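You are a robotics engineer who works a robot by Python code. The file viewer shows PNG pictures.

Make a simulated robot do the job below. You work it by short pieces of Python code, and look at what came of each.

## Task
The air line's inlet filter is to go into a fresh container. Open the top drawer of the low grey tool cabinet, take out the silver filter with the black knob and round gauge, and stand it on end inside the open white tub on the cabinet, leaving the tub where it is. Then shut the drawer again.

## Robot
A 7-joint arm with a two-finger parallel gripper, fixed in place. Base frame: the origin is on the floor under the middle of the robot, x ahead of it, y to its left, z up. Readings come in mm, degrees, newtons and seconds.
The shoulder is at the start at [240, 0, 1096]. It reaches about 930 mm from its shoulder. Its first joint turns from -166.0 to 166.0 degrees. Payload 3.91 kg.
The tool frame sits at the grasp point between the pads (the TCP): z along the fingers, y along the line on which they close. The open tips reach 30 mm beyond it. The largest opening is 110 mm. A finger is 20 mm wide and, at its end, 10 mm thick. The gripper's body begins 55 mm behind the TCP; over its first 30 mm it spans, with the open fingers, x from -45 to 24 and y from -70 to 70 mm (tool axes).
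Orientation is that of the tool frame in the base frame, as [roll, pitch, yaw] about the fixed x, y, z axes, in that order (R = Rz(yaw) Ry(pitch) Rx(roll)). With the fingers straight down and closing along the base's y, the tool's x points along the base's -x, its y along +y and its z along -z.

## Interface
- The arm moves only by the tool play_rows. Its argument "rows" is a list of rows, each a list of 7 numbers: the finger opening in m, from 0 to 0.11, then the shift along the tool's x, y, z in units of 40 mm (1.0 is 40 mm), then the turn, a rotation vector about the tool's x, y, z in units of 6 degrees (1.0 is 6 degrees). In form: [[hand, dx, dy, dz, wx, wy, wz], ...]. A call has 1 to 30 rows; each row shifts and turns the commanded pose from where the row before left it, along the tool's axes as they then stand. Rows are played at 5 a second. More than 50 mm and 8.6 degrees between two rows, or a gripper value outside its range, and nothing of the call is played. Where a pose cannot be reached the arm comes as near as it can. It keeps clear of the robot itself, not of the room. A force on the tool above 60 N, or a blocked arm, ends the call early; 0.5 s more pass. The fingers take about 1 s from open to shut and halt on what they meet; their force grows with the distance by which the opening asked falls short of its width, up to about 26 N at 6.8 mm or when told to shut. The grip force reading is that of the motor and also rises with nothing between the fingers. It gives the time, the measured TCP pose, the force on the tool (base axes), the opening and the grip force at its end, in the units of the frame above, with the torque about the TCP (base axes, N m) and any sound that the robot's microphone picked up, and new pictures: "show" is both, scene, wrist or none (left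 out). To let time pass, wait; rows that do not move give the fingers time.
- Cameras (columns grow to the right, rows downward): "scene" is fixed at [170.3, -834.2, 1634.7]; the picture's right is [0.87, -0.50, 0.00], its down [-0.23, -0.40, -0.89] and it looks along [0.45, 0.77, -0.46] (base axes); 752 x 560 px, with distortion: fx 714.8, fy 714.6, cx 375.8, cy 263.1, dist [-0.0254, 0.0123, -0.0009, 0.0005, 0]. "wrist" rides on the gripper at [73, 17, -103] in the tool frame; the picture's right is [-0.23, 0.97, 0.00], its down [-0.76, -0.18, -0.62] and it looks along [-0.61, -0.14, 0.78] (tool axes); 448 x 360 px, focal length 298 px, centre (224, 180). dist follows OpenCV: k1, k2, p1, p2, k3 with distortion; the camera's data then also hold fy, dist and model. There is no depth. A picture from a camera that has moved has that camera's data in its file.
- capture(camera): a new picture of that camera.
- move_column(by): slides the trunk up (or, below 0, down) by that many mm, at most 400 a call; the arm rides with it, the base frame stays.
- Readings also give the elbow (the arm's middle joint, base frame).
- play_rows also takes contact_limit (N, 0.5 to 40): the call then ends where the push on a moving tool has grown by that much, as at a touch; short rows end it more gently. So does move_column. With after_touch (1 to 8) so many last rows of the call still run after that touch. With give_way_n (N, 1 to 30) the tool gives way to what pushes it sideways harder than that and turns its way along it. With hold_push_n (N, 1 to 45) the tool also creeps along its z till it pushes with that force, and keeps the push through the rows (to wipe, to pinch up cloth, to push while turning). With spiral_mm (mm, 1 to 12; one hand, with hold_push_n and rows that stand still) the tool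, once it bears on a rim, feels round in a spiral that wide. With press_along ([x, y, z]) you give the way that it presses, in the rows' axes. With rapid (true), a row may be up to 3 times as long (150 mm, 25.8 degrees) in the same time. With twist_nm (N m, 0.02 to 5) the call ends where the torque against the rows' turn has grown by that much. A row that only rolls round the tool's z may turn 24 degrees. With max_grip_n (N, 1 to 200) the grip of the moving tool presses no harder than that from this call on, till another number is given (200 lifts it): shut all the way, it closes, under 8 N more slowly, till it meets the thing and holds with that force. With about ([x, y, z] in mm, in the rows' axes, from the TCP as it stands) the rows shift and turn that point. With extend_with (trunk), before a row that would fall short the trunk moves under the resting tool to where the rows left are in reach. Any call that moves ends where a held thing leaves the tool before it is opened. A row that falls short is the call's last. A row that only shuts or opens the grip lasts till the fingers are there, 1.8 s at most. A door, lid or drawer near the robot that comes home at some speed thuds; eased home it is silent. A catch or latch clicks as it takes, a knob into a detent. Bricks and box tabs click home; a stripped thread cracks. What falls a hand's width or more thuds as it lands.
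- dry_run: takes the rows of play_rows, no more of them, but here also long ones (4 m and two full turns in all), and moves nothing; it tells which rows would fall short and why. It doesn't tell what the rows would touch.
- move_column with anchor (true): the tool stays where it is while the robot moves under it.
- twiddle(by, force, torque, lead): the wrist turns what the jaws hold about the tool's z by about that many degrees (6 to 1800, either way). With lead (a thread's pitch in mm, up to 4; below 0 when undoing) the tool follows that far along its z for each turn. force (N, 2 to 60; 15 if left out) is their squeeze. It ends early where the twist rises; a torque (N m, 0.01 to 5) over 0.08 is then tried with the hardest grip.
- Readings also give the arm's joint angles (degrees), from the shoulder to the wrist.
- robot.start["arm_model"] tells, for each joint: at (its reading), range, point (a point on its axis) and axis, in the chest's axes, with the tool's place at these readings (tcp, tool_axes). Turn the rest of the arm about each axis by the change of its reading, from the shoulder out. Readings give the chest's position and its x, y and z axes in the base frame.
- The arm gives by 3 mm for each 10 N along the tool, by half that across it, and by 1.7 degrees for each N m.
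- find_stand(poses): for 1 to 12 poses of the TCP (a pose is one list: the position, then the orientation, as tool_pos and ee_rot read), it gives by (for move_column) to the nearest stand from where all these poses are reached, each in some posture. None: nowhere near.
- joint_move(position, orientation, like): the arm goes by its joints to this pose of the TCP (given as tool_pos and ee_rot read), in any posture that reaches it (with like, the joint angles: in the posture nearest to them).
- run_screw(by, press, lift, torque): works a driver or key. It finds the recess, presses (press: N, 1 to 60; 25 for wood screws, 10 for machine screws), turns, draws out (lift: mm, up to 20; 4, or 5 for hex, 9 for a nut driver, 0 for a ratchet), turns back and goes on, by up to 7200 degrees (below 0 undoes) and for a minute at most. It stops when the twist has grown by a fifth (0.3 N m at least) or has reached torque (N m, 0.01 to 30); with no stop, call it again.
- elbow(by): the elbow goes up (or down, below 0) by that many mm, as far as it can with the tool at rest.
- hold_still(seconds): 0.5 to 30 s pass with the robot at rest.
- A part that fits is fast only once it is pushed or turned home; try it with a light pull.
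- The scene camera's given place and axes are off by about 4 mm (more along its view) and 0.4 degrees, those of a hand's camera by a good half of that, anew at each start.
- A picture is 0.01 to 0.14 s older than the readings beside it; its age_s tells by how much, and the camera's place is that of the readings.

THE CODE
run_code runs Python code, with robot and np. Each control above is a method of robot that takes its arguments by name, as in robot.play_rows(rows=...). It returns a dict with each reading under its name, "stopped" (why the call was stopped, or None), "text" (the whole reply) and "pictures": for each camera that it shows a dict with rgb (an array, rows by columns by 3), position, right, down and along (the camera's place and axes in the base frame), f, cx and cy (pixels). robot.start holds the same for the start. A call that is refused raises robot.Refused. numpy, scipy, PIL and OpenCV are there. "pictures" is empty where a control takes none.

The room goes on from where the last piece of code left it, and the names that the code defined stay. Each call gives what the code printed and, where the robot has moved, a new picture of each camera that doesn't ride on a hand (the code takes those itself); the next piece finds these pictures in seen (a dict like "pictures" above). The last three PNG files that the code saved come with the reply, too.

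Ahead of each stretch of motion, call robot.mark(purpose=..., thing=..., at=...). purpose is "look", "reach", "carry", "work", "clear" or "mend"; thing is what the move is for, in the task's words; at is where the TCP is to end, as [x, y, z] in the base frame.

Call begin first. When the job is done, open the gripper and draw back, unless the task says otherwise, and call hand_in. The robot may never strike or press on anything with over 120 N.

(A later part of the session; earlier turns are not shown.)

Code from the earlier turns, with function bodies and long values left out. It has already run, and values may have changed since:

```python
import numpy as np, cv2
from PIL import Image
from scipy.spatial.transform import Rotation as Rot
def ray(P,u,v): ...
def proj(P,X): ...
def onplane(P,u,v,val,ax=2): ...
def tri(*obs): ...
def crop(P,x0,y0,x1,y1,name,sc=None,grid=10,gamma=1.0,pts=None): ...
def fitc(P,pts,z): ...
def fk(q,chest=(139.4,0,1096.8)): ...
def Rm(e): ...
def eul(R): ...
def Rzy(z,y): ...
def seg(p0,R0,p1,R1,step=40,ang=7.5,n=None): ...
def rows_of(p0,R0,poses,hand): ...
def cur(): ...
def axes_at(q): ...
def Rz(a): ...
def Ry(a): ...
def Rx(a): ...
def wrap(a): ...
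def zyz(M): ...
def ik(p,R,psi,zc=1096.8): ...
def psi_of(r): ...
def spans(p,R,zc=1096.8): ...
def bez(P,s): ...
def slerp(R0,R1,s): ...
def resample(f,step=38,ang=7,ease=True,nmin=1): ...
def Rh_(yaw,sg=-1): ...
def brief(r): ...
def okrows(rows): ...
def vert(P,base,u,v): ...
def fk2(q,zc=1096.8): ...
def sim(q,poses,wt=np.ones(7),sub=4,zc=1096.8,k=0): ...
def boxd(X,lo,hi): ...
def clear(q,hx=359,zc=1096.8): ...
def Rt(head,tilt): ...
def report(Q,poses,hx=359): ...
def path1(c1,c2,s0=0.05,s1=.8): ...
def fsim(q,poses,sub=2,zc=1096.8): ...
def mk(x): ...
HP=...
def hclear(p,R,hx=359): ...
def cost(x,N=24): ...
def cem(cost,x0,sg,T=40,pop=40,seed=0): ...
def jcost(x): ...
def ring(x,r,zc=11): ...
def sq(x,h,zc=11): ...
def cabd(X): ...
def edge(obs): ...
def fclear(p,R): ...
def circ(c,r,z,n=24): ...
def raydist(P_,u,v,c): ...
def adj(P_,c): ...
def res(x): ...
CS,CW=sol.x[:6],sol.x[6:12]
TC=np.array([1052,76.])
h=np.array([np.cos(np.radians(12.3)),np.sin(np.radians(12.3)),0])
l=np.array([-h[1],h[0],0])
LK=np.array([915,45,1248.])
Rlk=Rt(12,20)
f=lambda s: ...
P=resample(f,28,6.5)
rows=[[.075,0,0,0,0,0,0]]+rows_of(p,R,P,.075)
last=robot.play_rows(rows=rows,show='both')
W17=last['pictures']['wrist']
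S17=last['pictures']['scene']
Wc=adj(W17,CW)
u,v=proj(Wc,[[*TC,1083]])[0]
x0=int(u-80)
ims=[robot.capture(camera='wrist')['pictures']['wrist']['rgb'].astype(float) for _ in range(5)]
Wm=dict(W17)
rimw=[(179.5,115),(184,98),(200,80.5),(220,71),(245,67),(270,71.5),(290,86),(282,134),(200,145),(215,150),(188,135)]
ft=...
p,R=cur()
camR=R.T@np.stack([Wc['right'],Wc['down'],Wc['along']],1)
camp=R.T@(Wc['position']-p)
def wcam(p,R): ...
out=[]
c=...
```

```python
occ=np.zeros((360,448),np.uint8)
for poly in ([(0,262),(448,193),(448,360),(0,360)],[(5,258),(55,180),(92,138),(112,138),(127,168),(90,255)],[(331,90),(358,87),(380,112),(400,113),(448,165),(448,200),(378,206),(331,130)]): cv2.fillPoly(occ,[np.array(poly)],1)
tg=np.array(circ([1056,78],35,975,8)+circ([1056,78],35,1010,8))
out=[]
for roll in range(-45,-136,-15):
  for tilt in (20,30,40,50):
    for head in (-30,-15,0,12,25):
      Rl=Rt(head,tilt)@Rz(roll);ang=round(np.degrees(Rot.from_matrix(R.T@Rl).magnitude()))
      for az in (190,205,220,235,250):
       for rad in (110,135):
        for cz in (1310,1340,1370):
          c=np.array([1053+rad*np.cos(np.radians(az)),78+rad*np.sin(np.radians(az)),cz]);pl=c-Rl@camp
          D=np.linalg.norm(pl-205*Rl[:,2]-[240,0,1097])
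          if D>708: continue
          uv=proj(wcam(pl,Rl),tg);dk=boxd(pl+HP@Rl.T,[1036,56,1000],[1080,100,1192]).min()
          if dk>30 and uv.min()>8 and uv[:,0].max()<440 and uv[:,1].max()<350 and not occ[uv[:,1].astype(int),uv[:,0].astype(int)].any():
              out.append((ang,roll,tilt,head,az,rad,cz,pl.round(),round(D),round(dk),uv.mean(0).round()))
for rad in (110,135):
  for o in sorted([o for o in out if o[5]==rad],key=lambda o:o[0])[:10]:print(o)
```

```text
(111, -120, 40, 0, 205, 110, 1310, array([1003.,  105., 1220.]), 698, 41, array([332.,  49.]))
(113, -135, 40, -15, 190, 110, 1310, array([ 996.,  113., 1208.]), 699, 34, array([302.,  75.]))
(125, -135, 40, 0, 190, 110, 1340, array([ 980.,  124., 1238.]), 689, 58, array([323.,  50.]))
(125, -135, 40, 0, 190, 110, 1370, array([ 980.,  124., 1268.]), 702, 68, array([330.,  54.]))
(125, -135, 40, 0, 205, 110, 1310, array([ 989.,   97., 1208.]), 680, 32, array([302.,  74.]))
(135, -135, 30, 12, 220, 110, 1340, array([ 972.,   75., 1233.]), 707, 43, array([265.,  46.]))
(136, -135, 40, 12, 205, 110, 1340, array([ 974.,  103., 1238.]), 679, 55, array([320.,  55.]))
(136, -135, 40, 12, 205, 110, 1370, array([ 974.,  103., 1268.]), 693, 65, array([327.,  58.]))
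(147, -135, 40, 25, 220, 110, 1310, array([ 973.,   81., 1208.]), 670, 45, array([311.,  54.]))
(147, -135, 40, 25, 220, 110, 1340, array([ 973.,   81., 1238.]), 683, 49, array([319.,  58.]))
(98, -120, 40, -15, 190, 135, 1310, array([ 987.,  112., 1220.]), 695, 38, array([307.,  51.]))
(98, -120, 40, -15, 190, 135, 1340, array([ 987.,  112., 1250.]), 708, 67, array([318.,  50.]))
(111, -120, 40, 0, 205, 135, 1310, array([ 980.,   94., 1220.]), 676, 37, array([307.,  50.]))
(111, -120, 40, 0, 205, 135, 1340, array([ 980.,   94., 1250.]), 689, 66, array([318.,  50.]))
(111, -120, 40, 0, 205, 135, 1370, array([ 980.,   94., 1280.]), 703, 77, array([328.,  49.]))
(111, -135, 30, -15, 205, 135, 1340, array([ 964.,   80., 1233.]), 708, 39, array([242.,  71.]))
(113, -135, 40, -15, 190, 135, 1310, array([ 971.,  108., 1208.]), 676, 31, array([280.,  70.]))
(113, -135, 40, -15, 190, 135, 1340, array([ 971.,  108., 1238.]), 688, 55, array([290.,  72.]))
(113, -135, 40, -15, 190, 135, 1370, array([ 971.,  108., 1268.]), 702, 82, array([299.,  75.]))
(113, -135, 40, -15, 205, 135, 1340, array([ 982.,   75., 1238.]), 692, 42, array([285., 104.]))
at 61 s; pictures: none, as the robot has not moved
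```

```python
L2=np.array([994,84,1241.]);Rl2=Rt(-15,40)@Rz(-135)
P=resample(lambda s:(p+(L2-p)*s,slerp(R,Rl2,s)),30,8)
print(len(P),min(boxd(a_+HP@b_.T,[1036,56,1000],[1080,100,1192]).min() for a_,b_ in P))
rows=rows_of(p,R,P,.105)
assert okrows(rows)
robot.mark(purpose='look',thing='silver filter in the white tub',at=L2.tolist())
last=robot.play_rows(rows=rows,show='both');brief(last)
W18=last['pictures']['wrist'];Wc2=adj(W18,CW)
crop(W18,0,0,448,360,'a.png',grid=40)
u,v=proj(Wc2,[[*TC,1060]])[0];x0=int(u-85);y0=max(0,int(v-85))
crop(W18,x0,y0,x0+170,y0+170,'b.png',grid=40,gamma=.7)
```

```text
16 46.41835459136268
{'stopped': None, 'time': 64.7, 'tool_pos': [994.2, 82.8, 1241.4], 'ee_rot': [-149.4, -27.2, -67.3], 'contact_force': [-0.3, -0.1, 0.0], 'wrist_torque': [-0.01, 0.06, 0.0], 'width': 104.6, 'grip_force': 0.0, 'joint angles': [-28.4, 106.1, 58.1, 38.0, 102.2, 82.2, 49.3], 'elbow': [552.4, 138.5, 1215.6], 'chest position': [139.9, -0.2, 1097.8]}
["joints allow a turn about the tool's z of: [120.0, -220.0]"]
at 65 s; pictures: scene, a.png, b.png
```

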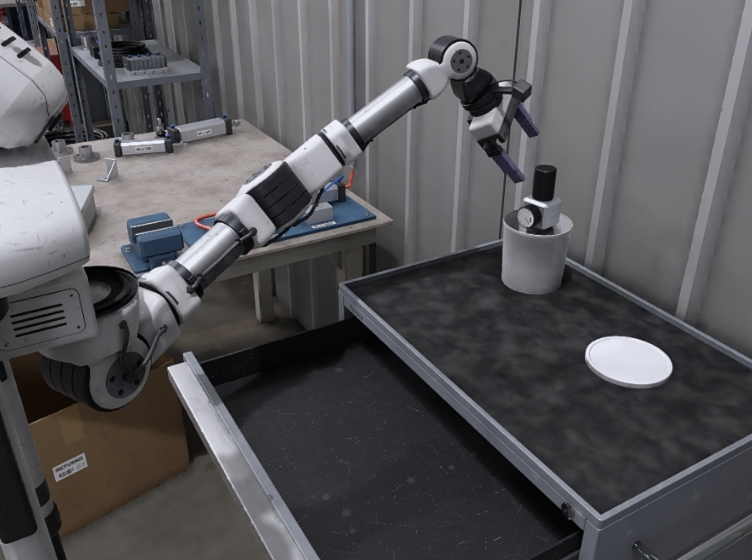

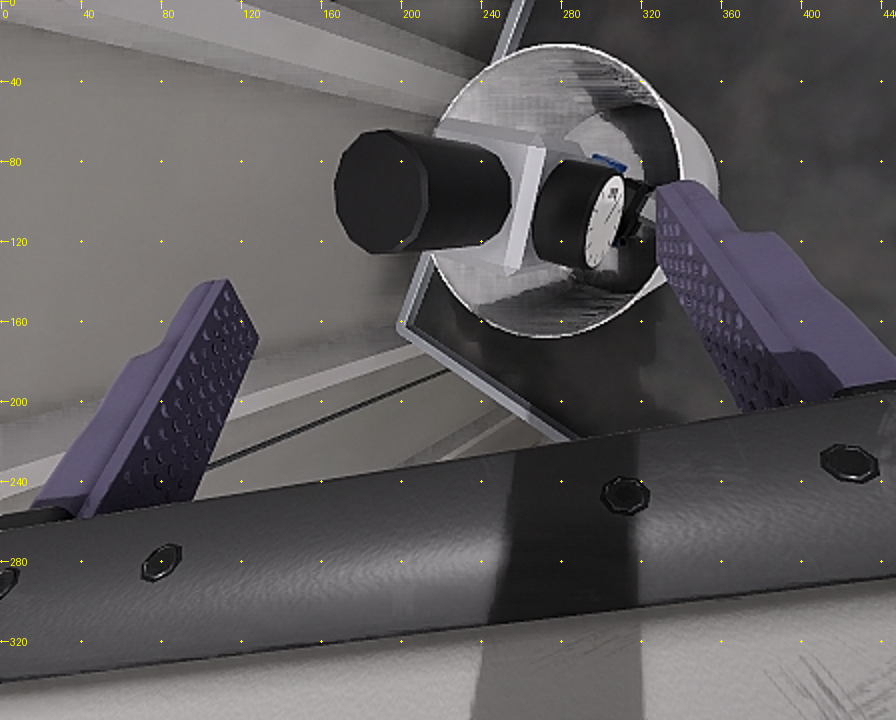

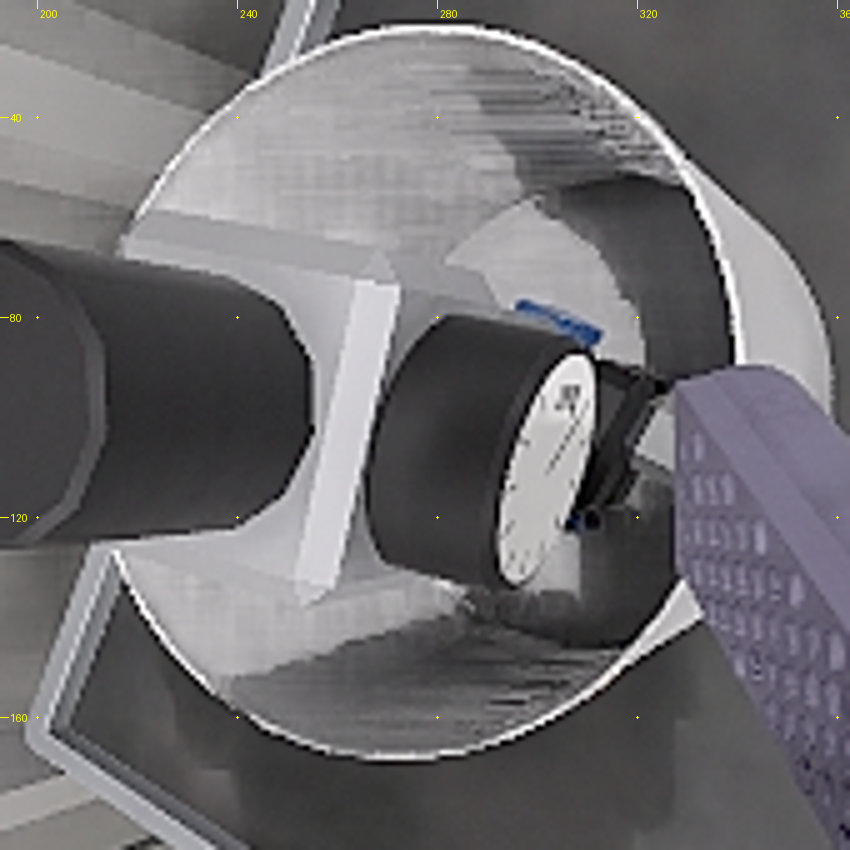

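```python
ims=[robot.capture(camera='wrist')['pictures']['wrist']['rgb'].astype(float) for _ in range(8)]
Wm=dict(W18);Wm['rgb']=np.mean(ims,0).astype(np.uint8)
crop(Wm,270,50,350,150,'a.png',grid=10,gamma=.45)
for z in (958,977,996):
    print(z,[onplane(Wc2,u,v,z)[:2].round().tolist() for u,v in [(296,77),(313,82.5),(326,93),(317,119),(311,123),(306,122)]])
print(Wc2['position'],fitc(Wc2,[(280,21.5),(320,39),(338,75),(300,162),(270,168),(235,154),(225,52),(250,30)],1083))
```

```text
958 [[1084.0, 55.0], [1060.0, 53.0], [1040.0, 57.0], [1034.0, 89.0], [1039.0, 97.0], [1045.0, 99.0]]
977 [[1077.0, 54.0], [1055.0, 51.0], [1035.0, 56.0], [1030.0, 86.0], [1034.0, 94.0], [1040.0, 95.0]]
996 [[1070.0, 52.0], [1049.0, 50.0], [1030.0, 54.0], [1025.0, 83.0], [1029.0, 90.0], [1035.0, 92.0]]
[ 942.30128918   28.32673234 1345.12771921] (array([1054.3,   74. ,   64.5]), np.float64(0.7))
at 65 s; pictures: a.png
```

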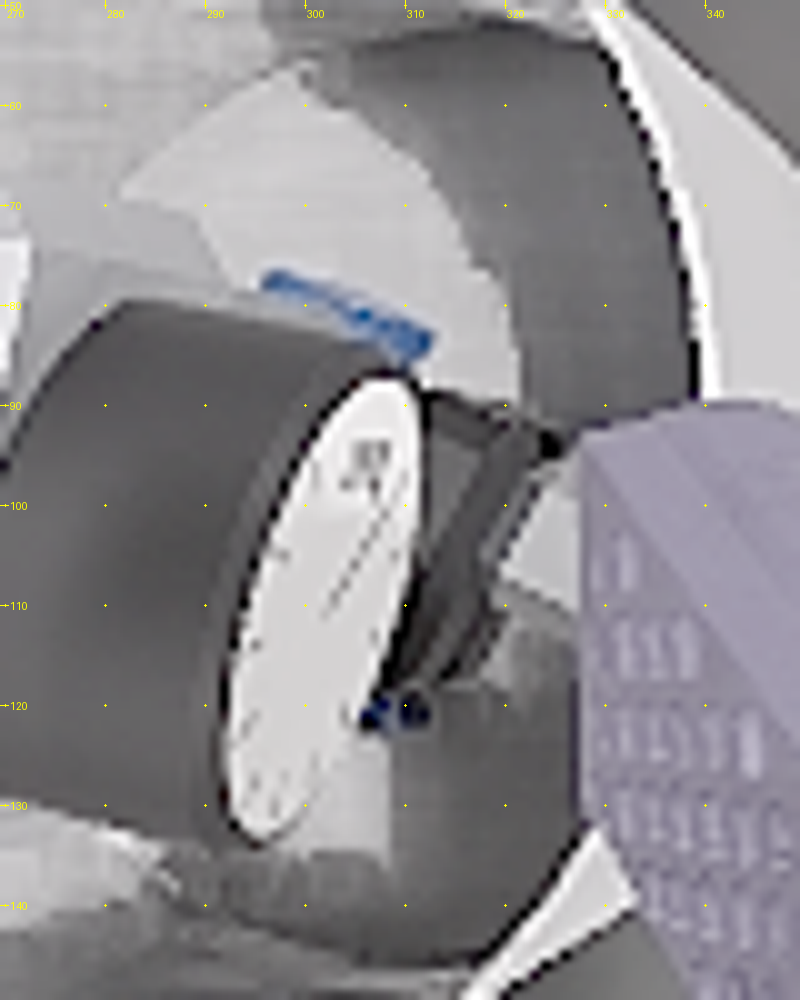

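```python
print(fitc(Wc2,[(166.5,97),(170,76),(184,65),(200,67),(211,85),(213,101),(209,117),(194,126.5),(174,118)],1190))
print(tri((Wc2,188,96),(adj(S17,CS),546,169)))
p,R=cur()
K2=np.array([1058.5,77,1166.]);Rk2=Rt(-10,60)@Rz(180)
occ2=np.zeros((360,448),np.uint8)
for poly in ([(0,262),(448,193),(448,360),(0,360)],[(105,245),(130,165),(152,128),(260,103),(280,105),(300,132),(330,210)]): cv2.fillPoly(occ2,[np.array(poly)],1)
Wt=wcam(K2,Rk2)
for pts_ in (circ(K2,20,1191)+circ(K2,20,1133),circ(K2,37,1133)+circ(K2,37,1078),circ(K2,26,1078)+circ(K2,26,996)):
    cv2.fillConvexPoly(occ2,cv2.convexHull(proj(Wt,pts_).astype(np.int32)),1)
tg=np.array(circ([1054,76],38,960,10)+circ([1054,76],36,996,10));out=[]
for head in (-30,-20,-10,0,10,20):
 for tilt in (40,50,60):
  Rl=Rt(head,tilt)@Rz(180)
  for x in range(920,1070,15):
    for y in range(-90,260,15):
      for z in (1275,):
        pl=np.array([x,y,z*1.]);D=np.linalg.norm(pl-205*Rl[:,2]-[240,0,1097])
        if D>708:continue
        Wt=wcam(pl,Rl);uv=proj(Wt,tg)
        if uv.min()>5 and uv[:,0].max()<443 and uv[:,1].max()<350 and not occ2[uv[:,1].astype(int),uv[:,0].astype(int)].any():
            out.append((round(np.linalg.norm(Wt['position'][:2]-[1054,76])),head,tilt,pl,round(D),uv.mean(0).round(),Wt['position'].round()))
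for tilt in (40,50,60):
  for o in sorted([o for o in out if o[2]==tilt],key=lambda o:o[0])[:6]:print(o)
```

```text
(array([1059.9,   76.1,   19.5]), np.float64(0.9))
(array([1063.5,   78.4, 1184.3]), [1.2, 1.2])
(123, 20, 40, array([ 965.,  180., 1275.]), 701, array([339., 129.]), array([ 963.,  159., 1399.]))
(126, 10, 40, array([ 965.,  180., 1275.]), 701, array([328., 116.]), array([ 960.,  160., 1399.]))
(126, 20, 40, array([ 950.,  165., 1275.]), 686, array([330., 117.]), array([ 948.,  144., 1399.]))
(132, 20, 40, array([ 935.,  150., 1275.]), 670, array([320., 105.]), array([ 933.,  129., 1399.]))
(134, 20, 40, array([ 950.,  180., 1275.]), 689, array([341., 118.]), array([ 948.,  159., 1399.]))
(134, 20, 40, array([ 965.,  195., 1275.]), 704, array([351., 131.]), array([ 963.,  174., 1399.]))
(139, 10, 50, array([ 995.,  210., 1275.]), 700, array([359., 175.]), array([ 969.,  186., 1396.]))
(143, 20, 50, array([ 965.,  195., 1275.]), 670, array([357., 169.]), array([ 943.,  167., 1396.]))
(146, 0, 50, array([ 995.,  210., 1275.]), 705, array([348., 159.]), array([ 965.,  191., 1396.]))
(147, 20, 50, array([ 950.,  180., 1275.]), 654, array([347., 157.]), array([ 928.,  152., 1396.]))
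(149, 10, 50, array([ 980.,  210., 1275.]), 687, array([358., 164.]), array([ 954.,  186., 1396.]))
(150, 10, 50, array([ 965.,  195., 1275.]), 670, array([346., 154.]), array([ 939.,  171., 1396.]))
(188, 20, 60, array([ 920.,  180., 1275.]), 597, array([357., 175.]), array([ 879.,  145., 1389.]))
(189, -10, 60, array([ 980.,  225., 1275.]), 681, array([348., 171.]), array([ 927.,  215., 1389.]))
(189, 10, 60, array([ 935.,  195., 1275.]), 613, array([352., 172.]), array([ 888.,  167., 1389.]))
(191, 0, 60, array([ 965.,  225., 1275.]), 655, array([362., 175.]), array([ 914.,  206., 1389.]))
(193, 0, 60, array([ 950.,  210., 1275.]), 637, array([347., 167.]), array([ 899.,  191., 1389.]))
(197, 10, 60, array([ 935.,  210., 1275.]), 618, array([363., 171.]), array([ 888.,  182., 1389.]))
at 65 s; pictures: none, as the robot has not moved
```

```python
p,R=cur();K2=np.array([1058.5,77,1167.]);Rk2=Rt(-15,56)@Rz(180)
f=lambda s:(bez([p,[985,97,1215],K2-Rk2[:,2]*55,K2],s),slerp(R,Rk2,min(1,s/.4)))
P=resample(f,20,7.5)
print(len(P),[round(boxd(a_+HP@b_.T,[1038,57,1000],[1079,97,1192]).min()) for a_,b_ in P])
rows=rows_of(p,R,P,.08)
assert okrows(rows)
robot.mark(purpose='mend',thing='silver filter (perched on a part in the tub)',at=K2.tolist())
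last=robot.play_rows(rows=rows,show='both');brief(last)
W19=last['pictures']['wrist'];p,R=cur()
crop(W19,0,0,448,360,'a.png',grid=40,gamma=.7,pts=proj(adj(W19,CW),circ(p,19.5,1190)))
```

```text
12 [45, 42, 40, 38, 37, 37, 35, 28, 26, 26, 26, 25]
{'stopped': None, 'time': 67.7, 'tool_pos': [1058.1, 75.6, 1168.3], 'ee_rot': [-179.4, -55.8, -15.7], 'contact_force': [0.4, 0.0, 0.3], 'wrist_torque': [-0.03, 0.03, 0.0], 'width': 79.7, 'grip_force': 0.0, 'joint angles': [-30.1, 92.4, 54.6, 46.7, 110.9, 61.0, 3.9], 'elbow': [567.6, 153.8, 1133.2], 'chest position': [139.3, -0.7, 1098.1]}
["joints allow a turn about the tool's z of: [170.0, -180.0]"]
at 68 s; pictures: scene, a.png
```

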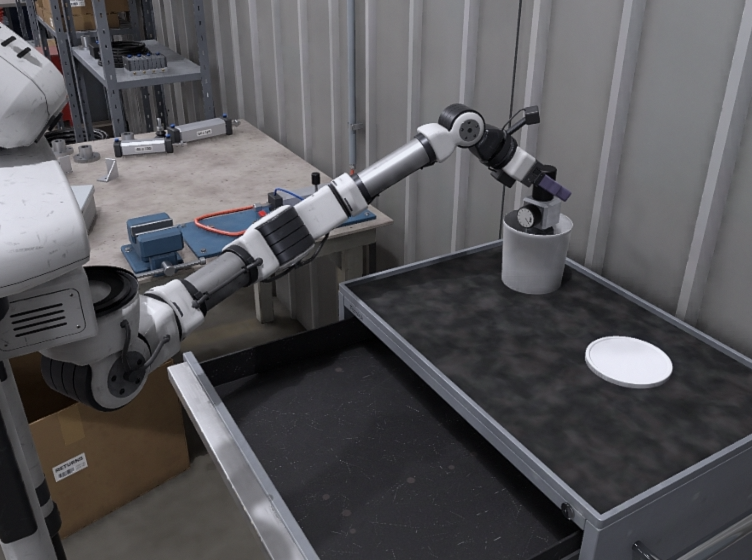

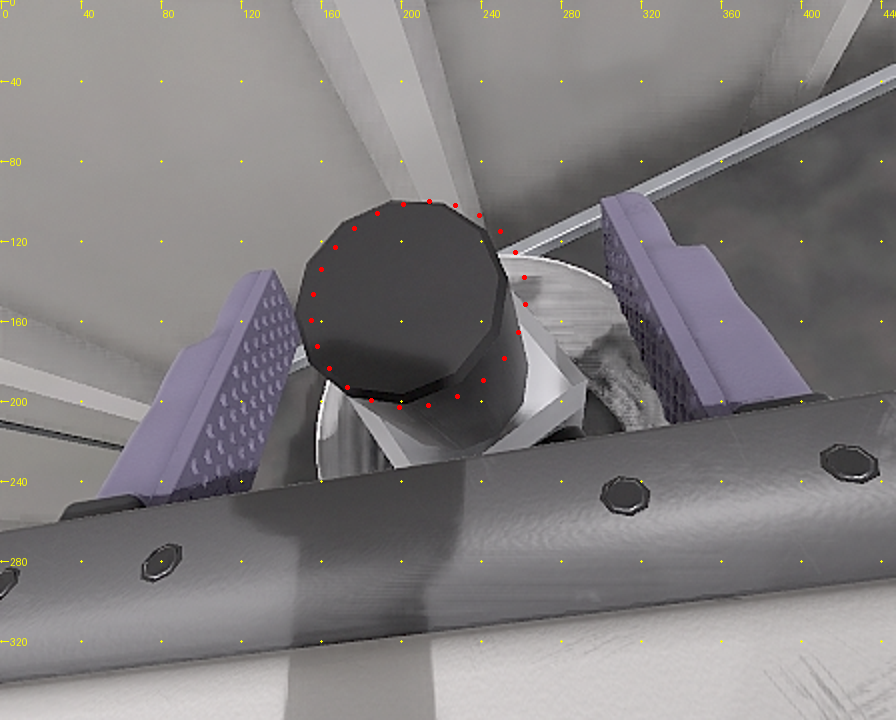

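```python
last=robot.play_rows(rows=[[.055,0,-2.6/40,0,0,0,0],[.046,0,0,0,0,0,0],[0,0,0,0,0,0,0]],show='wrist');brief(last);L20=last;W20=last['pictures']['wrist']
p,R=cur();L3=np.array([966,180,1276.]);Rl3=Rt(10,42)@Rz(180)
footT=R.T@np.array([0,0,996-p[2]]);axT=R.T@np.array([0,0,1.]);print(footT)
f=lambda s:(bez([p,p+[-2,0,70],[1048,77,1282],[1030,90,1280],L3],s),slerp(R,Rl3,np.clip((s-.62)/.38,0,1)**1.5))
P=resample(f,26,6)
print([(round(np.linalg.norm((a_+b_@footT)[:2]-TC)),round((a_+b_@footT)[2]-1083),round(np.linalg.norm(a_-205*b_[:,2]-[240,0,1097]))) for a_,b_ in P])
rows=rows_of(p,R,P,0)
assert 36<last['width']<42 and okrows(rows) and all((a_+b_@footT)[2]>1093 or np.linalg.norm((a_+b_@footT)[:2]-TC)<28 for a_,b_ in P)
robot.mark(purpose='mend',thing='silver filter (lift off the part to see it)',at=L3.tolist())
last=robot.play_rows(rows=rows,show='both');brief(last)
W21=last['pictures']['wrist'];Wc3=adj(W21,CW)
ims=[robot.capture(camera='wrist')['pictures']['wrist']['rgb'].astype(float) for _ in range(8)]
Wm3=dict(W21);Wm3['rgb']=np.mean(ims,0).astype(np.uint8)
crop(W21,0,0,448,360,'a.png',grid=40)
u,v=proj(Wc3,[[*TC,980]])[0];x0=int(u-50);y0=max(0,int(v-50))
crop(Wm3,x0,y0,x0+100,y0+100,'b.png',grid=10,gamma=.5)
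```

```text
{'stopped': None, 'time': 69.2, 'tool_pos': [1056.8, 78.5, 1167.7], 'ee_rot': [-179.4, -55.8, -15.6], 'contact_force': [0.2, -0.5, -0.2], 'wrist_torque': [-0.02, -0.01, 0.01], 'width': 39.7, 'grip_force': 26.1, 'joint angles': [-30.1, 92.5, 54.5, 46.3, 110.7, 61.0, 4.4], 'elbow': [564.9, 157.5, 1135.6], 'chest position': [139.3, -0.7, 1098.0]}
['mean force: [0.26, 0.05, -0.13]', "joints allow a turn about the tool's z of: [170.0, -180.0]"]
[-142.0097346     1.01062891   96.50442429]
[(5, -75, 693), (4, -51, 699), (3, -27, 704), (8, -3, 708), (24, 14, 706), (50, 21, 701), (74, 23, 698), (98, 24, 696), (122, 25, 695), (146, 26, 695), (158, 26, 695)]
{'stopped': None, 'time': 72.5, 'tool_pos': [965.3, 181.8, 1275.0], 'ee_rot': [179.8, -42.2, 10.1], 'contact_force': [-0.6, 0.0, -3.9], 'wrist_torque': [-0.01, -0.08, 0.01], 'width': 39.7, 'grip_force': 25.8, 'joint angles': [-36.5, 108.4, 59.1, 44.1, 112.3, 84.1, -16.6], 'elbow': [528.2, 173.1, 1226.9], 'chest position': [139.5, -0.6, 1098.0]}
["joints allow a turn about the tool's z of: [190.0, -160.0]"]
at 73 s; pictures: scene, a.png, b.png
```

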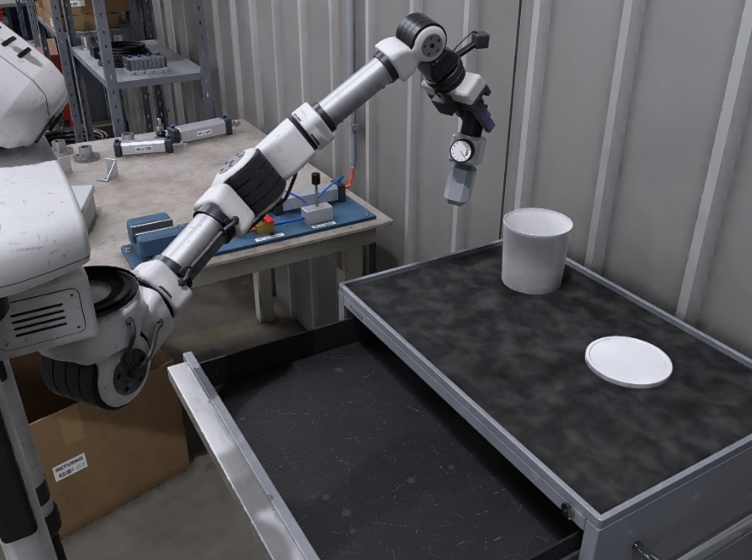

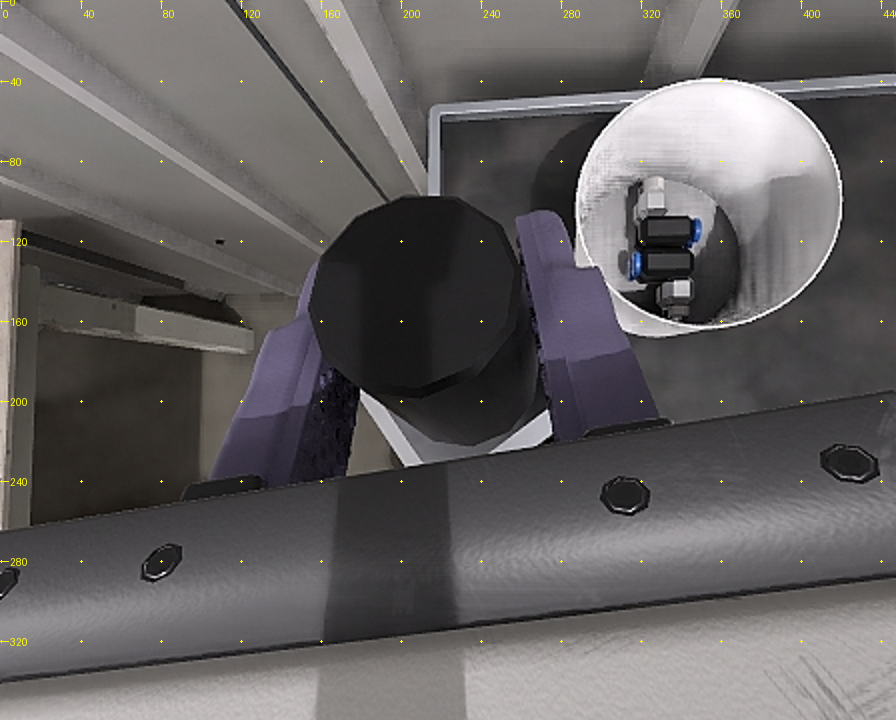

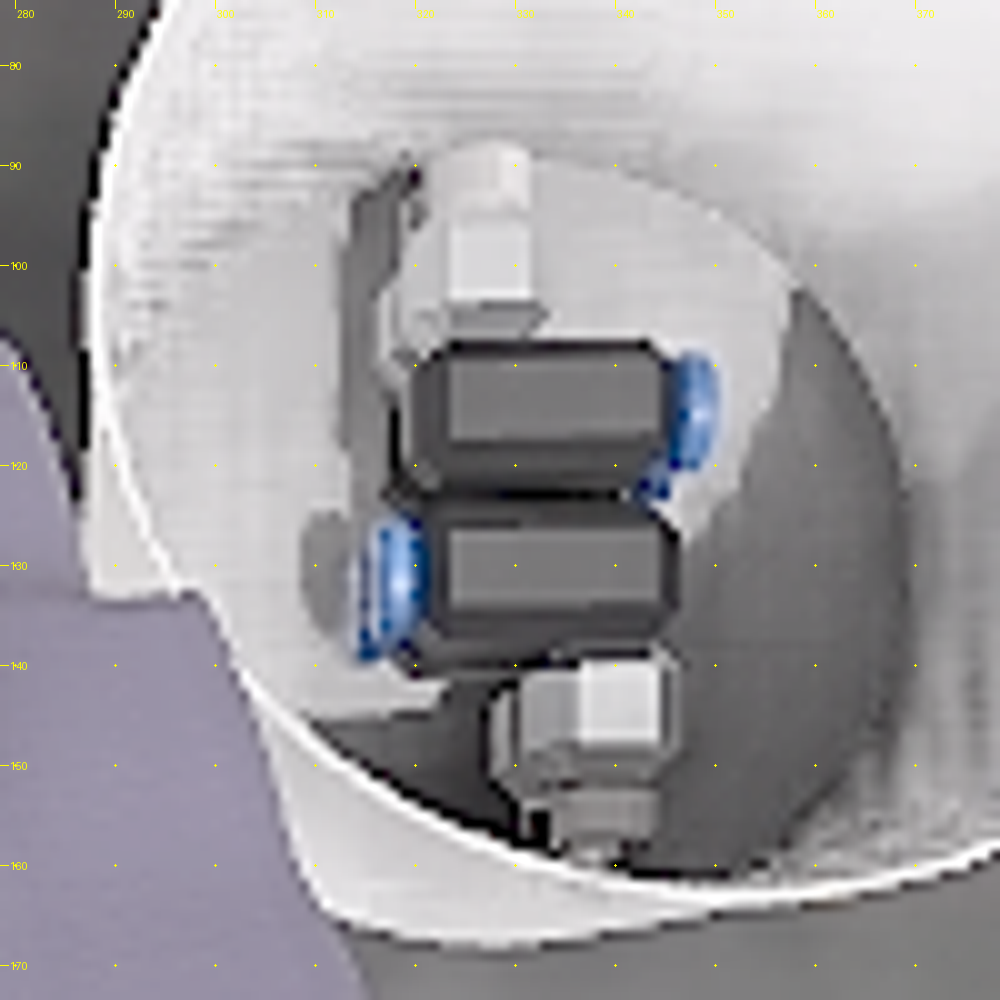

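```python
rim3=[(287.3,103),(292,80),(310,53),(352,39),(395,52),(420,97),(410,132),(380,157),(350,163.5),(320,157),(300,137)]
for nm,Wx in (('adj',Wc3),('raw',W21)):
    c=fitc(Wx,rim3,1083);print(nm,c,'floor',fitc(Wx,[(335,89.5),(350,94),(358,102),(369,122),(368,138),(360,154)],958))
    for n,(pts_,z) in dict(top1=([(323.5,109),(345,109),(345,117.5),(323.5,117.5)],996),top2=([(323.5,126.3),(344.5,126.3),(344.5,133.7),(323.5,133.7)],996),collets=([(350.3,114.5),(315,131.5)],987),hex1=([(323.5,95.5),(331.5,103.5)],996),hex2=([(336.5,140.5),(344.5,148)],996),stems=([(327,88),(339,158)],991)).items():
        X=np.array([onplane(Wx,u,v,z)[:2] for u,v in pts_]);print('  ',n,X.round(1).tolist(),X.mean(0).round(1))
g=np.mgrid[0:560,0:560];X=np.stack([1124-g[0]/4,146-g[1]/4,np.full(g[0].shape,994.)],-1).reshape(-1,3)
uv=proj(Wc3,X).reshape(560,560,2).astype(np.float32)
Image.fromarray((255*(cv2.remap(Wm3['rgb'],uv[...,0],uv[...,1],cv2.INTER_CUBIC)/255.)**.6).astype(np.uint8)).save('a.png')
Image.fromarray(np.hstack([W20['rgb'],W21['rgb']])).save('b.png')
print('knob at grip',fitc(adj(W20,CW),[(154,152),(160,127),(178,106),(200,98),(225,98),(246,107),(259,137),(251,175),(203,197),(178,191)],1189),L20['tool_pos'])
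```

```text
adj (array([1053.1,   74.3,   64.5]), np.float64(1.5)) floor (array([1051.7,   76. ,   58.7]), np.float64(1.0))
   top1 [[1069.8, 86.1], [1068.8, 59.0], [1057.6, 59.2], [1058.5, 86.2]] [1063.7   72.6]
   top2 [[1046.8, 86.3], [1046.0, 60.0], [1036.3, 60.2], [1037.0, 86.5]] [1041.5   73.3]
   collets [[1063.7, 50.2], [1042.1, 95.8]] [1052.9   73. ]
   hex1 [[1087.9, 85.8], [1076.8, 75.8]] [1082.4   80.8]
   hex2 [[1027.6, 70.3], [1017.6, 60.5]] [1022.6   65.4]
   stems [[1099.6, 80.3], [1005.3, 66.3]] [1052.4   73.3]
raw (array([1049.9,   77.9,   64.5]), np.float64(1.6)) floor (array([1048.1,   80.4,   58.7]), np.float64(1.0))
   top1 [[1066.5, 90.1], [1065.4, 63.1], [1054.2, 63.2], [1055.2, 90.2]] [1060.3   76.7]
   top2 [[1043.4, 90.4], [1042.6, 64.0], [1032.9, 64.2], [1033.6, 90.5]] [1038.1   77.3]
   collets [[1060.2, 54.3], [1038.7, 99.9]] [1049.5   77.1]
   hex1 [[1084.6, 89.9], [1073.4, 79.9]] [1079.    84.9]
   hex2 [[1024.2, 74.3], [1014.2, 64.5]] [1019.2   69.4]
   stems [[1096.2, 84.3], [1001.8, 70.4]] [1049.    77.4]
knob at grip (array([1061.1,   77. ,   19.5]), np.float64(0.7)) [1056.8, 78.5, 1167.7]
at 73 s; pictures: a.png, b.png
```

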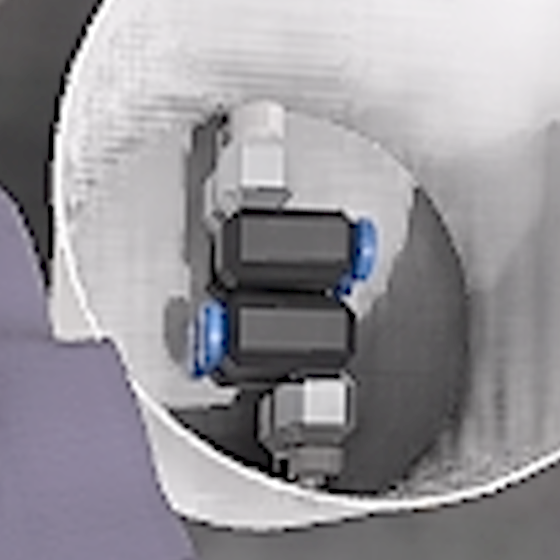

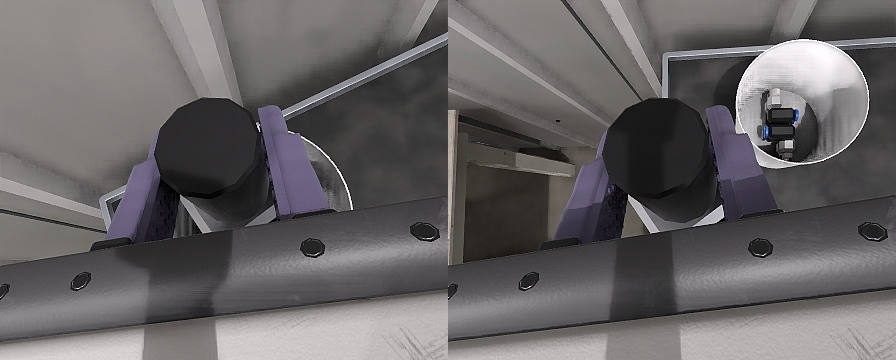

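```python
p,R=cur();Rp=Rz(4)@Rm(L20['ee_rot']);T2=np.array([1052.8,76.5,1176.])
f=lambda s:(bez([T2,T2+[0,0,70],[1047,77,1284],[1030,90,1282],p],1-s),slerp(Rp,R,np.clip((1-s-.62)/.38,0,1)**1.5))
P=resample(f,26,6)
print([(round(np.linalg.norm((a_+b_@footT)[:2]-TC)),round((a_+b_@footT)[2]-1083)) for a_,b_ in P])
rows=rows_of(p,R,P,0)
assert okrows(rows) and all((a_+b_@footT)[2]>1093 or np.linalg.norm((a_+b_@footT)[:2]-TC)<28 for a_,b_ in P)
robot.mark(purpose='carry',thing='silver filter',at=[1052.8,76.5,1167.5])
last=robot.play_rows(rows=rows,show='both');brief(last)
W22=last['pictures']['wrist'];p,R=cur();print('axis',R@axT,'foot',p+R@footT)
crop(W22,100,60,380,260,'a.png',grid=20,gamma=.7,pts=proj(adj(W22,CW),circ([1053,76],64.5,1083)))
crop(W20,100,60,380,260,'b.png',grid=20,gamma=.7,pts=proj(adj(W20,CW),circ([1053,76],64.5,1083)))
```

```text
[(145, 25), (117, 25), (89, 24), (61, 24), (32, 20), (12, 6), (3, -17), (1, -42), (1, -66), (1, -79)]
{'stopped': None, 'time': 74.9, 'tool_pos': [1053.6, 75.3, 1177.0], 'ee_rot': [-179.4, -55.6, -11.5], 'contact_force': [-0.3, -0.1, -3.4], 'wrist_torque': [-0.01, 0.0, 0.03], 'width': 39.7, 'grip_force': 26.1, 'joint angles': [-30.8, 93.8, 57.4, 49.1, 113.3, 61.1, -3.5], 'elbow': [564.1, 158.4, 1138.7], 'chest position': [139.7, -0.7, 1098.2]}
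["joints allow a turn about the tool's z of: [170.0, -190.0]"]
axis [ 3.42057556e-03 -6.95923962e-04  9.99993908e-01] foot [1053.01268718   75.41949014 1005.30104606]
at 75 s; pictures: scene, a.png, b.png
```

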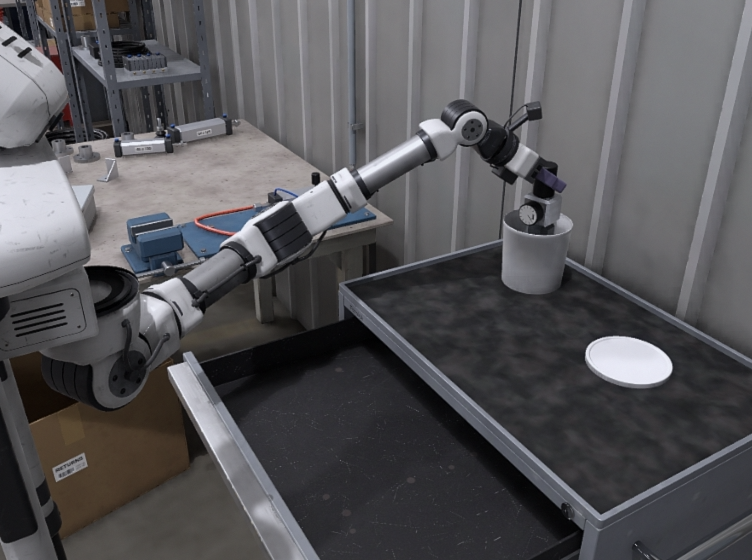

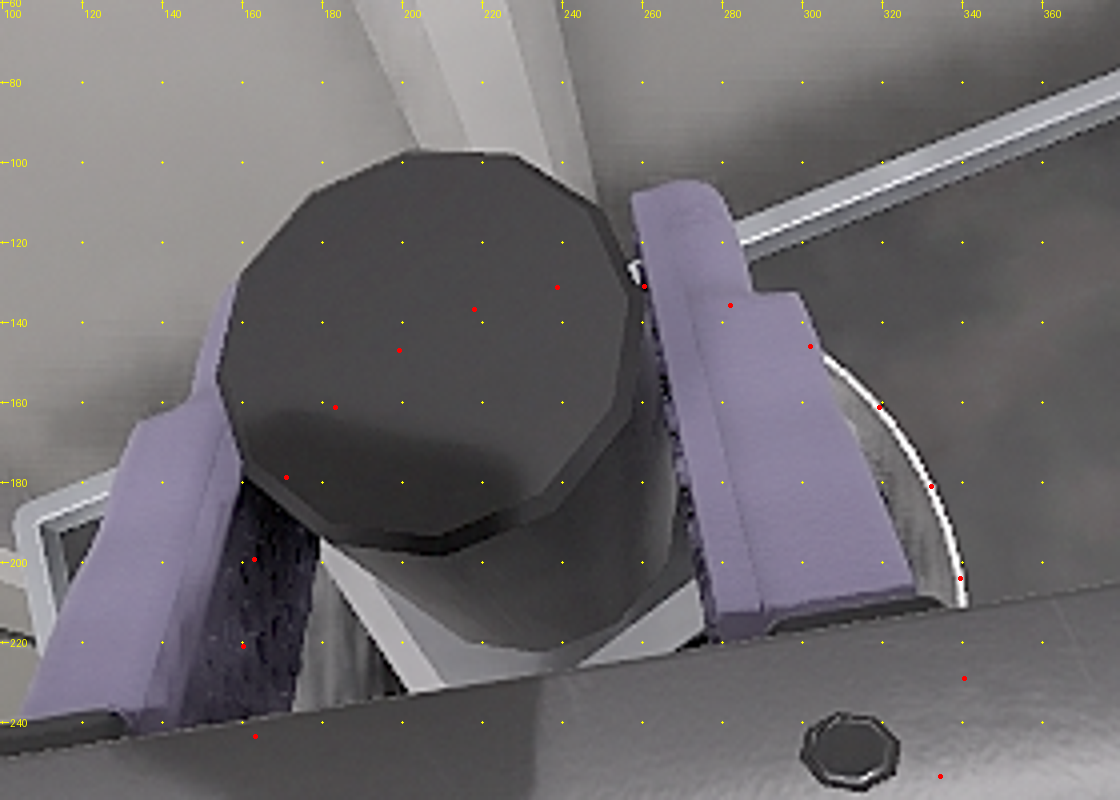

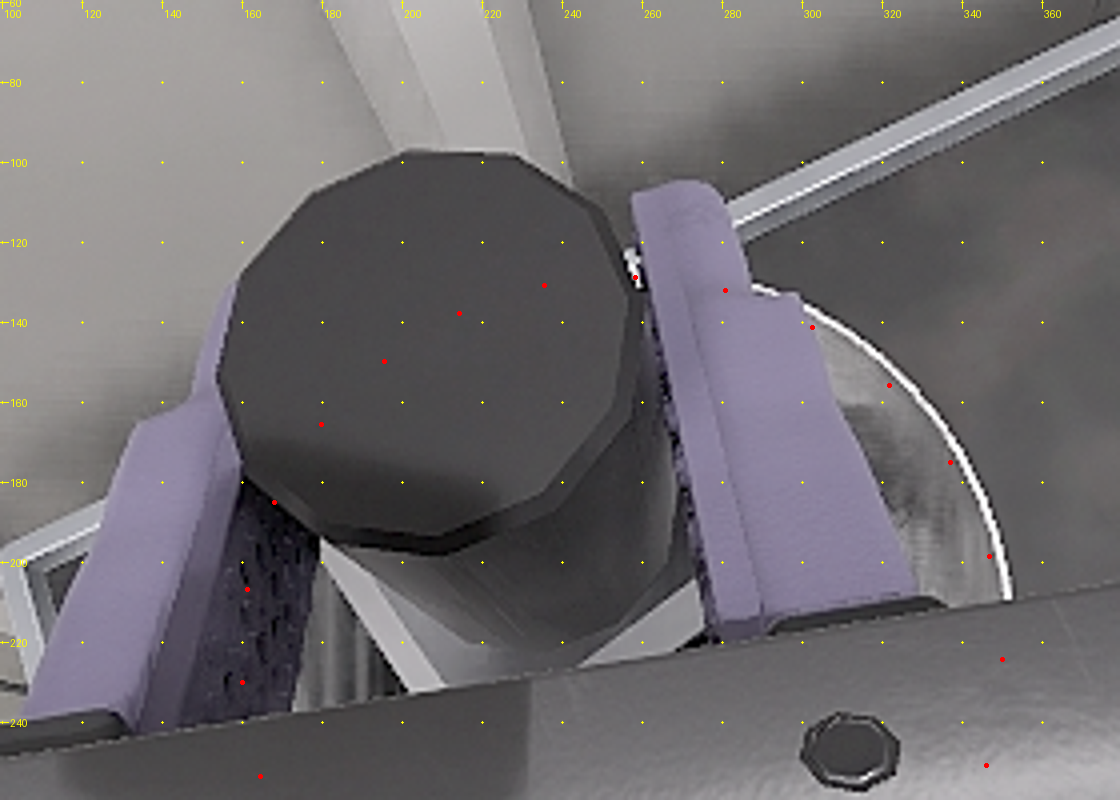

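```python
p,R=cur()
P=[(p+[-1*min(1,d/4),1*min(1,d/4),-d],R) for d in (2,4,6,7.5,8.5,9.3,10,10,10,10)]
last=robot.play_rows(rows=rows_of(p,R,P,0),contact_limit=7);brief(last)
mf=last.get('mean force',last['contact_force']);print(cur()[1]@axT)
if mf[2]>-2.3:
    robot.mark(purpose='clear',thing='silver filter',at=list(last['tool_pos']))
    last=robot.play_rows(rows=[[.046,0,0,0,0,0,0]]*2,show='both');brief(last)
    crop(last['pictures']['wrist'],100,60,380,260,'a.png',grid=20,gamma=.7)
```

```text
{'stopped': None, 'time': 77.1, 'tool_pos': [1052.0, 75.0, 1169.1], 'ee_rot': [-179.2, -55.8, -11.8], 'contact_force': [0.3, 1.5, -0.1], 'wrist_torque': [0.1, -0.05, -0.02], 'width': 39.7, 'grip_force': 26.2, 'joint angles': [-31.8, 92.7, 57.9, 51.1, 113.8, 60.7, -4.3], 'elbow': [560.2, 162.4, 1134.1], 'chest position': [139.4, -0.7, 1098.2]}
['mean force: [0.03, 0.61, -1.02]', "joints allow a turn about the tool's z of: [180.0, -190.0]"]
[-3.98456443e-04 -1.92115336e-03  9.99998075e-01]
{'stopped': None, 'time': 78.3, 'tool_pos': [1053.0, 77.7, 1166.7], 'ee_rot': [-179.2, -55.8, -11.8], 'contact_force': [-0.2, -0.2, 0.5], 'wrist_torque': [0.01, -0.01, 0.0], 'width': 46.0, 'grip_force': 0.1, 'joint angles': [-31.9, 92.6, 57.9, 51.2, 113.9, 60.7, -4.4], 'elbow': [559.7, 163.4, 1133.6], 'chest position': [139.3, -0.7, 1098.2]}
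['mean force: [0.04, 0.23, 0.25]', "joints allow a turn about the tool's z of: [180.0, -190.0]"]
at 78 s; pictures: scene, a.png
```

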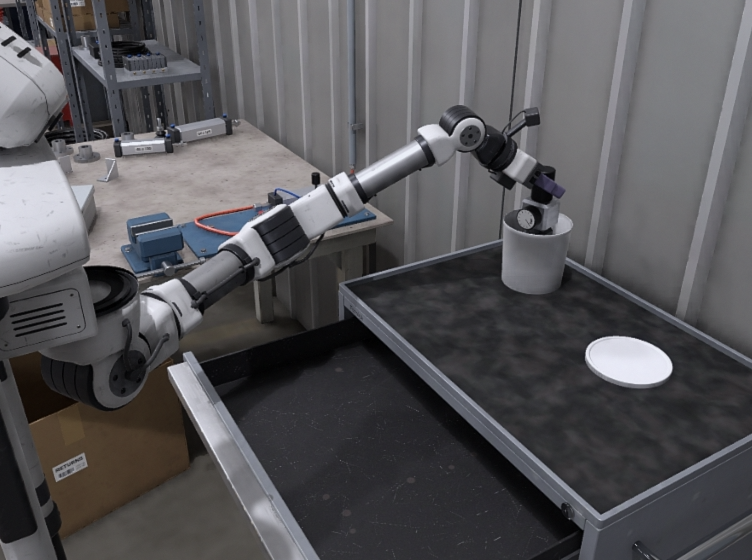

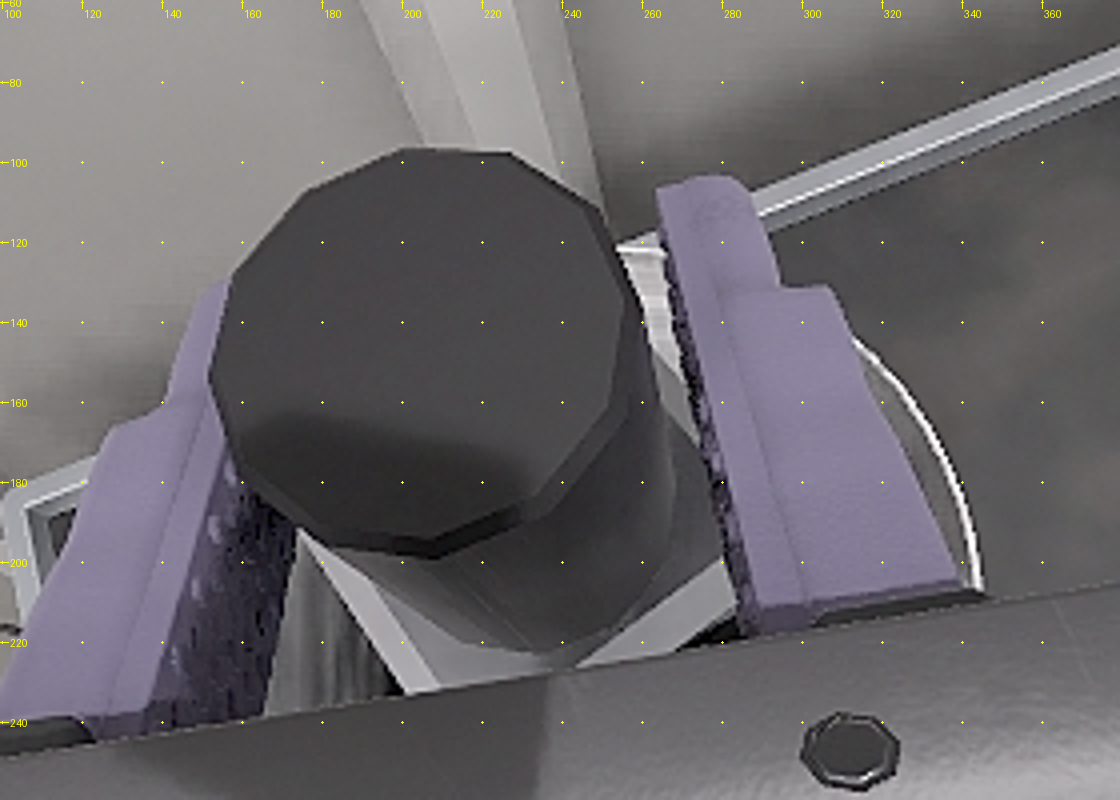

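```python
print('handle',onplane(adj(seen['scene'],CS),167.5,367,929).round(1),onplane(adj(seen['scene'],CS),285,556,929).round(1))
p,R=cur();PS=np.array([327,-300,936.]);Rps=Rt(0,0)@Rz(180)
f=lambda s:(bez([p,p-R[:,2]*220,[620,-200,1150],[310,-310,1130],[325,-300,1050],PS],s),slerp(R,Rps,np.clip((s-.07)/.7,0,1)))
P=resample(f,46,7);push=[(PS+[d,0,0],Rps) for d in (110,220,345)]
Q=sim(last['joint angles'],P+push);report(Q,P+push);print(len(P),[round(hclear(*x)) for x in P])
rows=[[.075,0,0,0,0,0,0]]+rows_of(p,R,P,[.075]*5+[.015]*(len(P)-5))
assert okrows([[.075,0,0,0,0,0,0]]+rows_of(p,R,P+push,.015)) and min(clear(q) for q in Q[:len(P)])>50 and min(hclear(*x) for x in P)>15
robot.mark(purpose='reach',thing='top drawer handle',at=PS.tolist())
last=robot.play_rows(rows=rows,show='both');brief(last)
W23=last['pictures']['wrist'];crop(W23,0,0,448,360,'a.png',grid=40,pts=proj(adj(W23,CW),[[359,y,929] for y in range(-380,-220,20)]))
```

```text
handle [359.9 188.8 929. ] [ 373.7 -264.5  929. ]
[1034.   80. 1179.] [-35.  93.  57.  57. 114.  63.  -7.] E [ 551.  181. 1132.] cl 114 err 0
[ 992.   76. 1197.] [-41.  92.  57.  69. 114.  67. -13.] E [ 531.  212. 1129.] cl 113 err 0
[ 949.   63. 1207.] [-44.  93.  56.  78. 113.  74. -20.] E [ 517.  229. 1135.] cl 115 err 0
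[ 908.   45. 1211.] [-47.  94.  56.  86. 112.  80. -26.] E [ 507.  240. 1140.] cl 118 err 0
[ 867.   23. 1212.] [-48.  95.  55.  93. 110.  85. -32.] E [ 499.  247. 1145.] cl 120 err 0
[ 828.    0. 1210.] [-49.  95.  54. 100. 107.  90. -38.] E [ 495.  251. 1151.] cl 122 err 0
[ 789.  -24. 1206.] [-49.  96.  54. 106. 104.  95. -45.] E [ 494.  250. 1157.] cl 125 err 0
[ 751.  -48. 1200.] [-49.  97.  53. 111. 101.  99. -52.] E [ 496.  247. 1164.] cl 127 err 0
[ 713.  -73. 1193.] [-47.  98.  52. 116.  98. 102. -59.] E [ 500.  240. 1171.] cl 129 err 0
[ 675.  -97. 1186.] [-45. 100.  52. 120.  93. 105. -66.] E [ 507.  229. 1180.] cl 130 err 0
[ 637. -122. 1177.] [-42. 101.  51. 123.  89. 107. -75.] E [ 516.  215. 1190.] cl 133 err 0
[ 600. -146. 1167.] [-39. 103.  51. 126.  84. 109. -83.] E [ 526.  196. 1201.] cl 135 err 0
[ 562. -170. 1157.] [-35. 105.  52. 129.  79. 109. -92.] E [ 535.  174. 1213.] cl 137 err 0
[ 525. -194. 1145.] [ -31.  108.   53.  130.   74.  108. -100.] E [ 544.  147. 1226.] cl 138 err 0
[ 487. -216. 1132.] [ -26.  110.   54.  132.   69.  106. -108.] E [ 552.  118. 1238.] cl 139 err 0
[ 450. -238. 1117.] [ -20.  112.   57.  132.   65.  103. -116.] E [ 557.   85. 1248.] cl 140 err 0
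[ 413. -258. 1099.] [ -15.  113.   60.  133.   63.   99. -123.] E [ 562.   52. 1254.] cl 141 err 0
[ 378. -277. 1076.] [  -9.  113.   64.  133.   61.   95. -129.] E [ 566.   19. 1252.] cl 141 err 0
[ 348. -291. 1046.] [  -4.  111.   69.  134.   61.   89. -133.] E [ 573.   -9. 1238.] cl 139 err 0
[ 330. -299. 1004.] [  -0.  110.   76.  137.   66.   84. -138.] E [ 575.  -33. 1230.] cl 138 err 0
[ 327. -300.  959.] [   2.  108.   84.  139.   73.   80. -140.] E [ 579.  -46. 1215.] cl 114 err 0
[ 327. -300.  936.] [   3.  107.   88.  139.   77.   78. -141.] E [ 581.  -51. 1205.] cl 92 err 0
[ 437. -300.  936.] [ -10.  105.   89.  131.   78.   81. -121.] E [ 589.   25. 1189.] cl 88 err 0
[ 547. -300.  936.] [ -15.  103.   91.  118.   79.   83. -102.] E [ 588.   58. 1176.] cl 88 err 0
[ 672. -300.  936.] [-14. 101.  93.  98.  80.  86. -83.] E [ 592.   52. 1161.] cl 54 err 0
22 [178, 196, 206, 209, 209, 206, 201, 195, 187, 180, 179, 187, 189, 177, 164, 150, 132, 112, 85, 47, 22, 22]
{'stopped': None, 'time': 84.0, 'tool_pos': [325.5, -303.6, 937.8], 'ee_rot': [179.9, 0.0, -0.2], 'contact_force': [0.1, -0.3, 0.5], 'wrist_torque': [0.02, 0.0, -0.02], 'width': 15.1, 'grip_force': 0.2, 'joint angles': [3.3, 104.0, 86.2, 139.1, 78.1, 81.8, -142.0], 'elbow': [585.3, -55.3, 1187.4], 'chest position': [140.1, -1.1, 1096.8]}
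["joints allow a turn about the tool's z of: [310.0, -30.0]"]
at 84 s; pictures: scene, a.png
```

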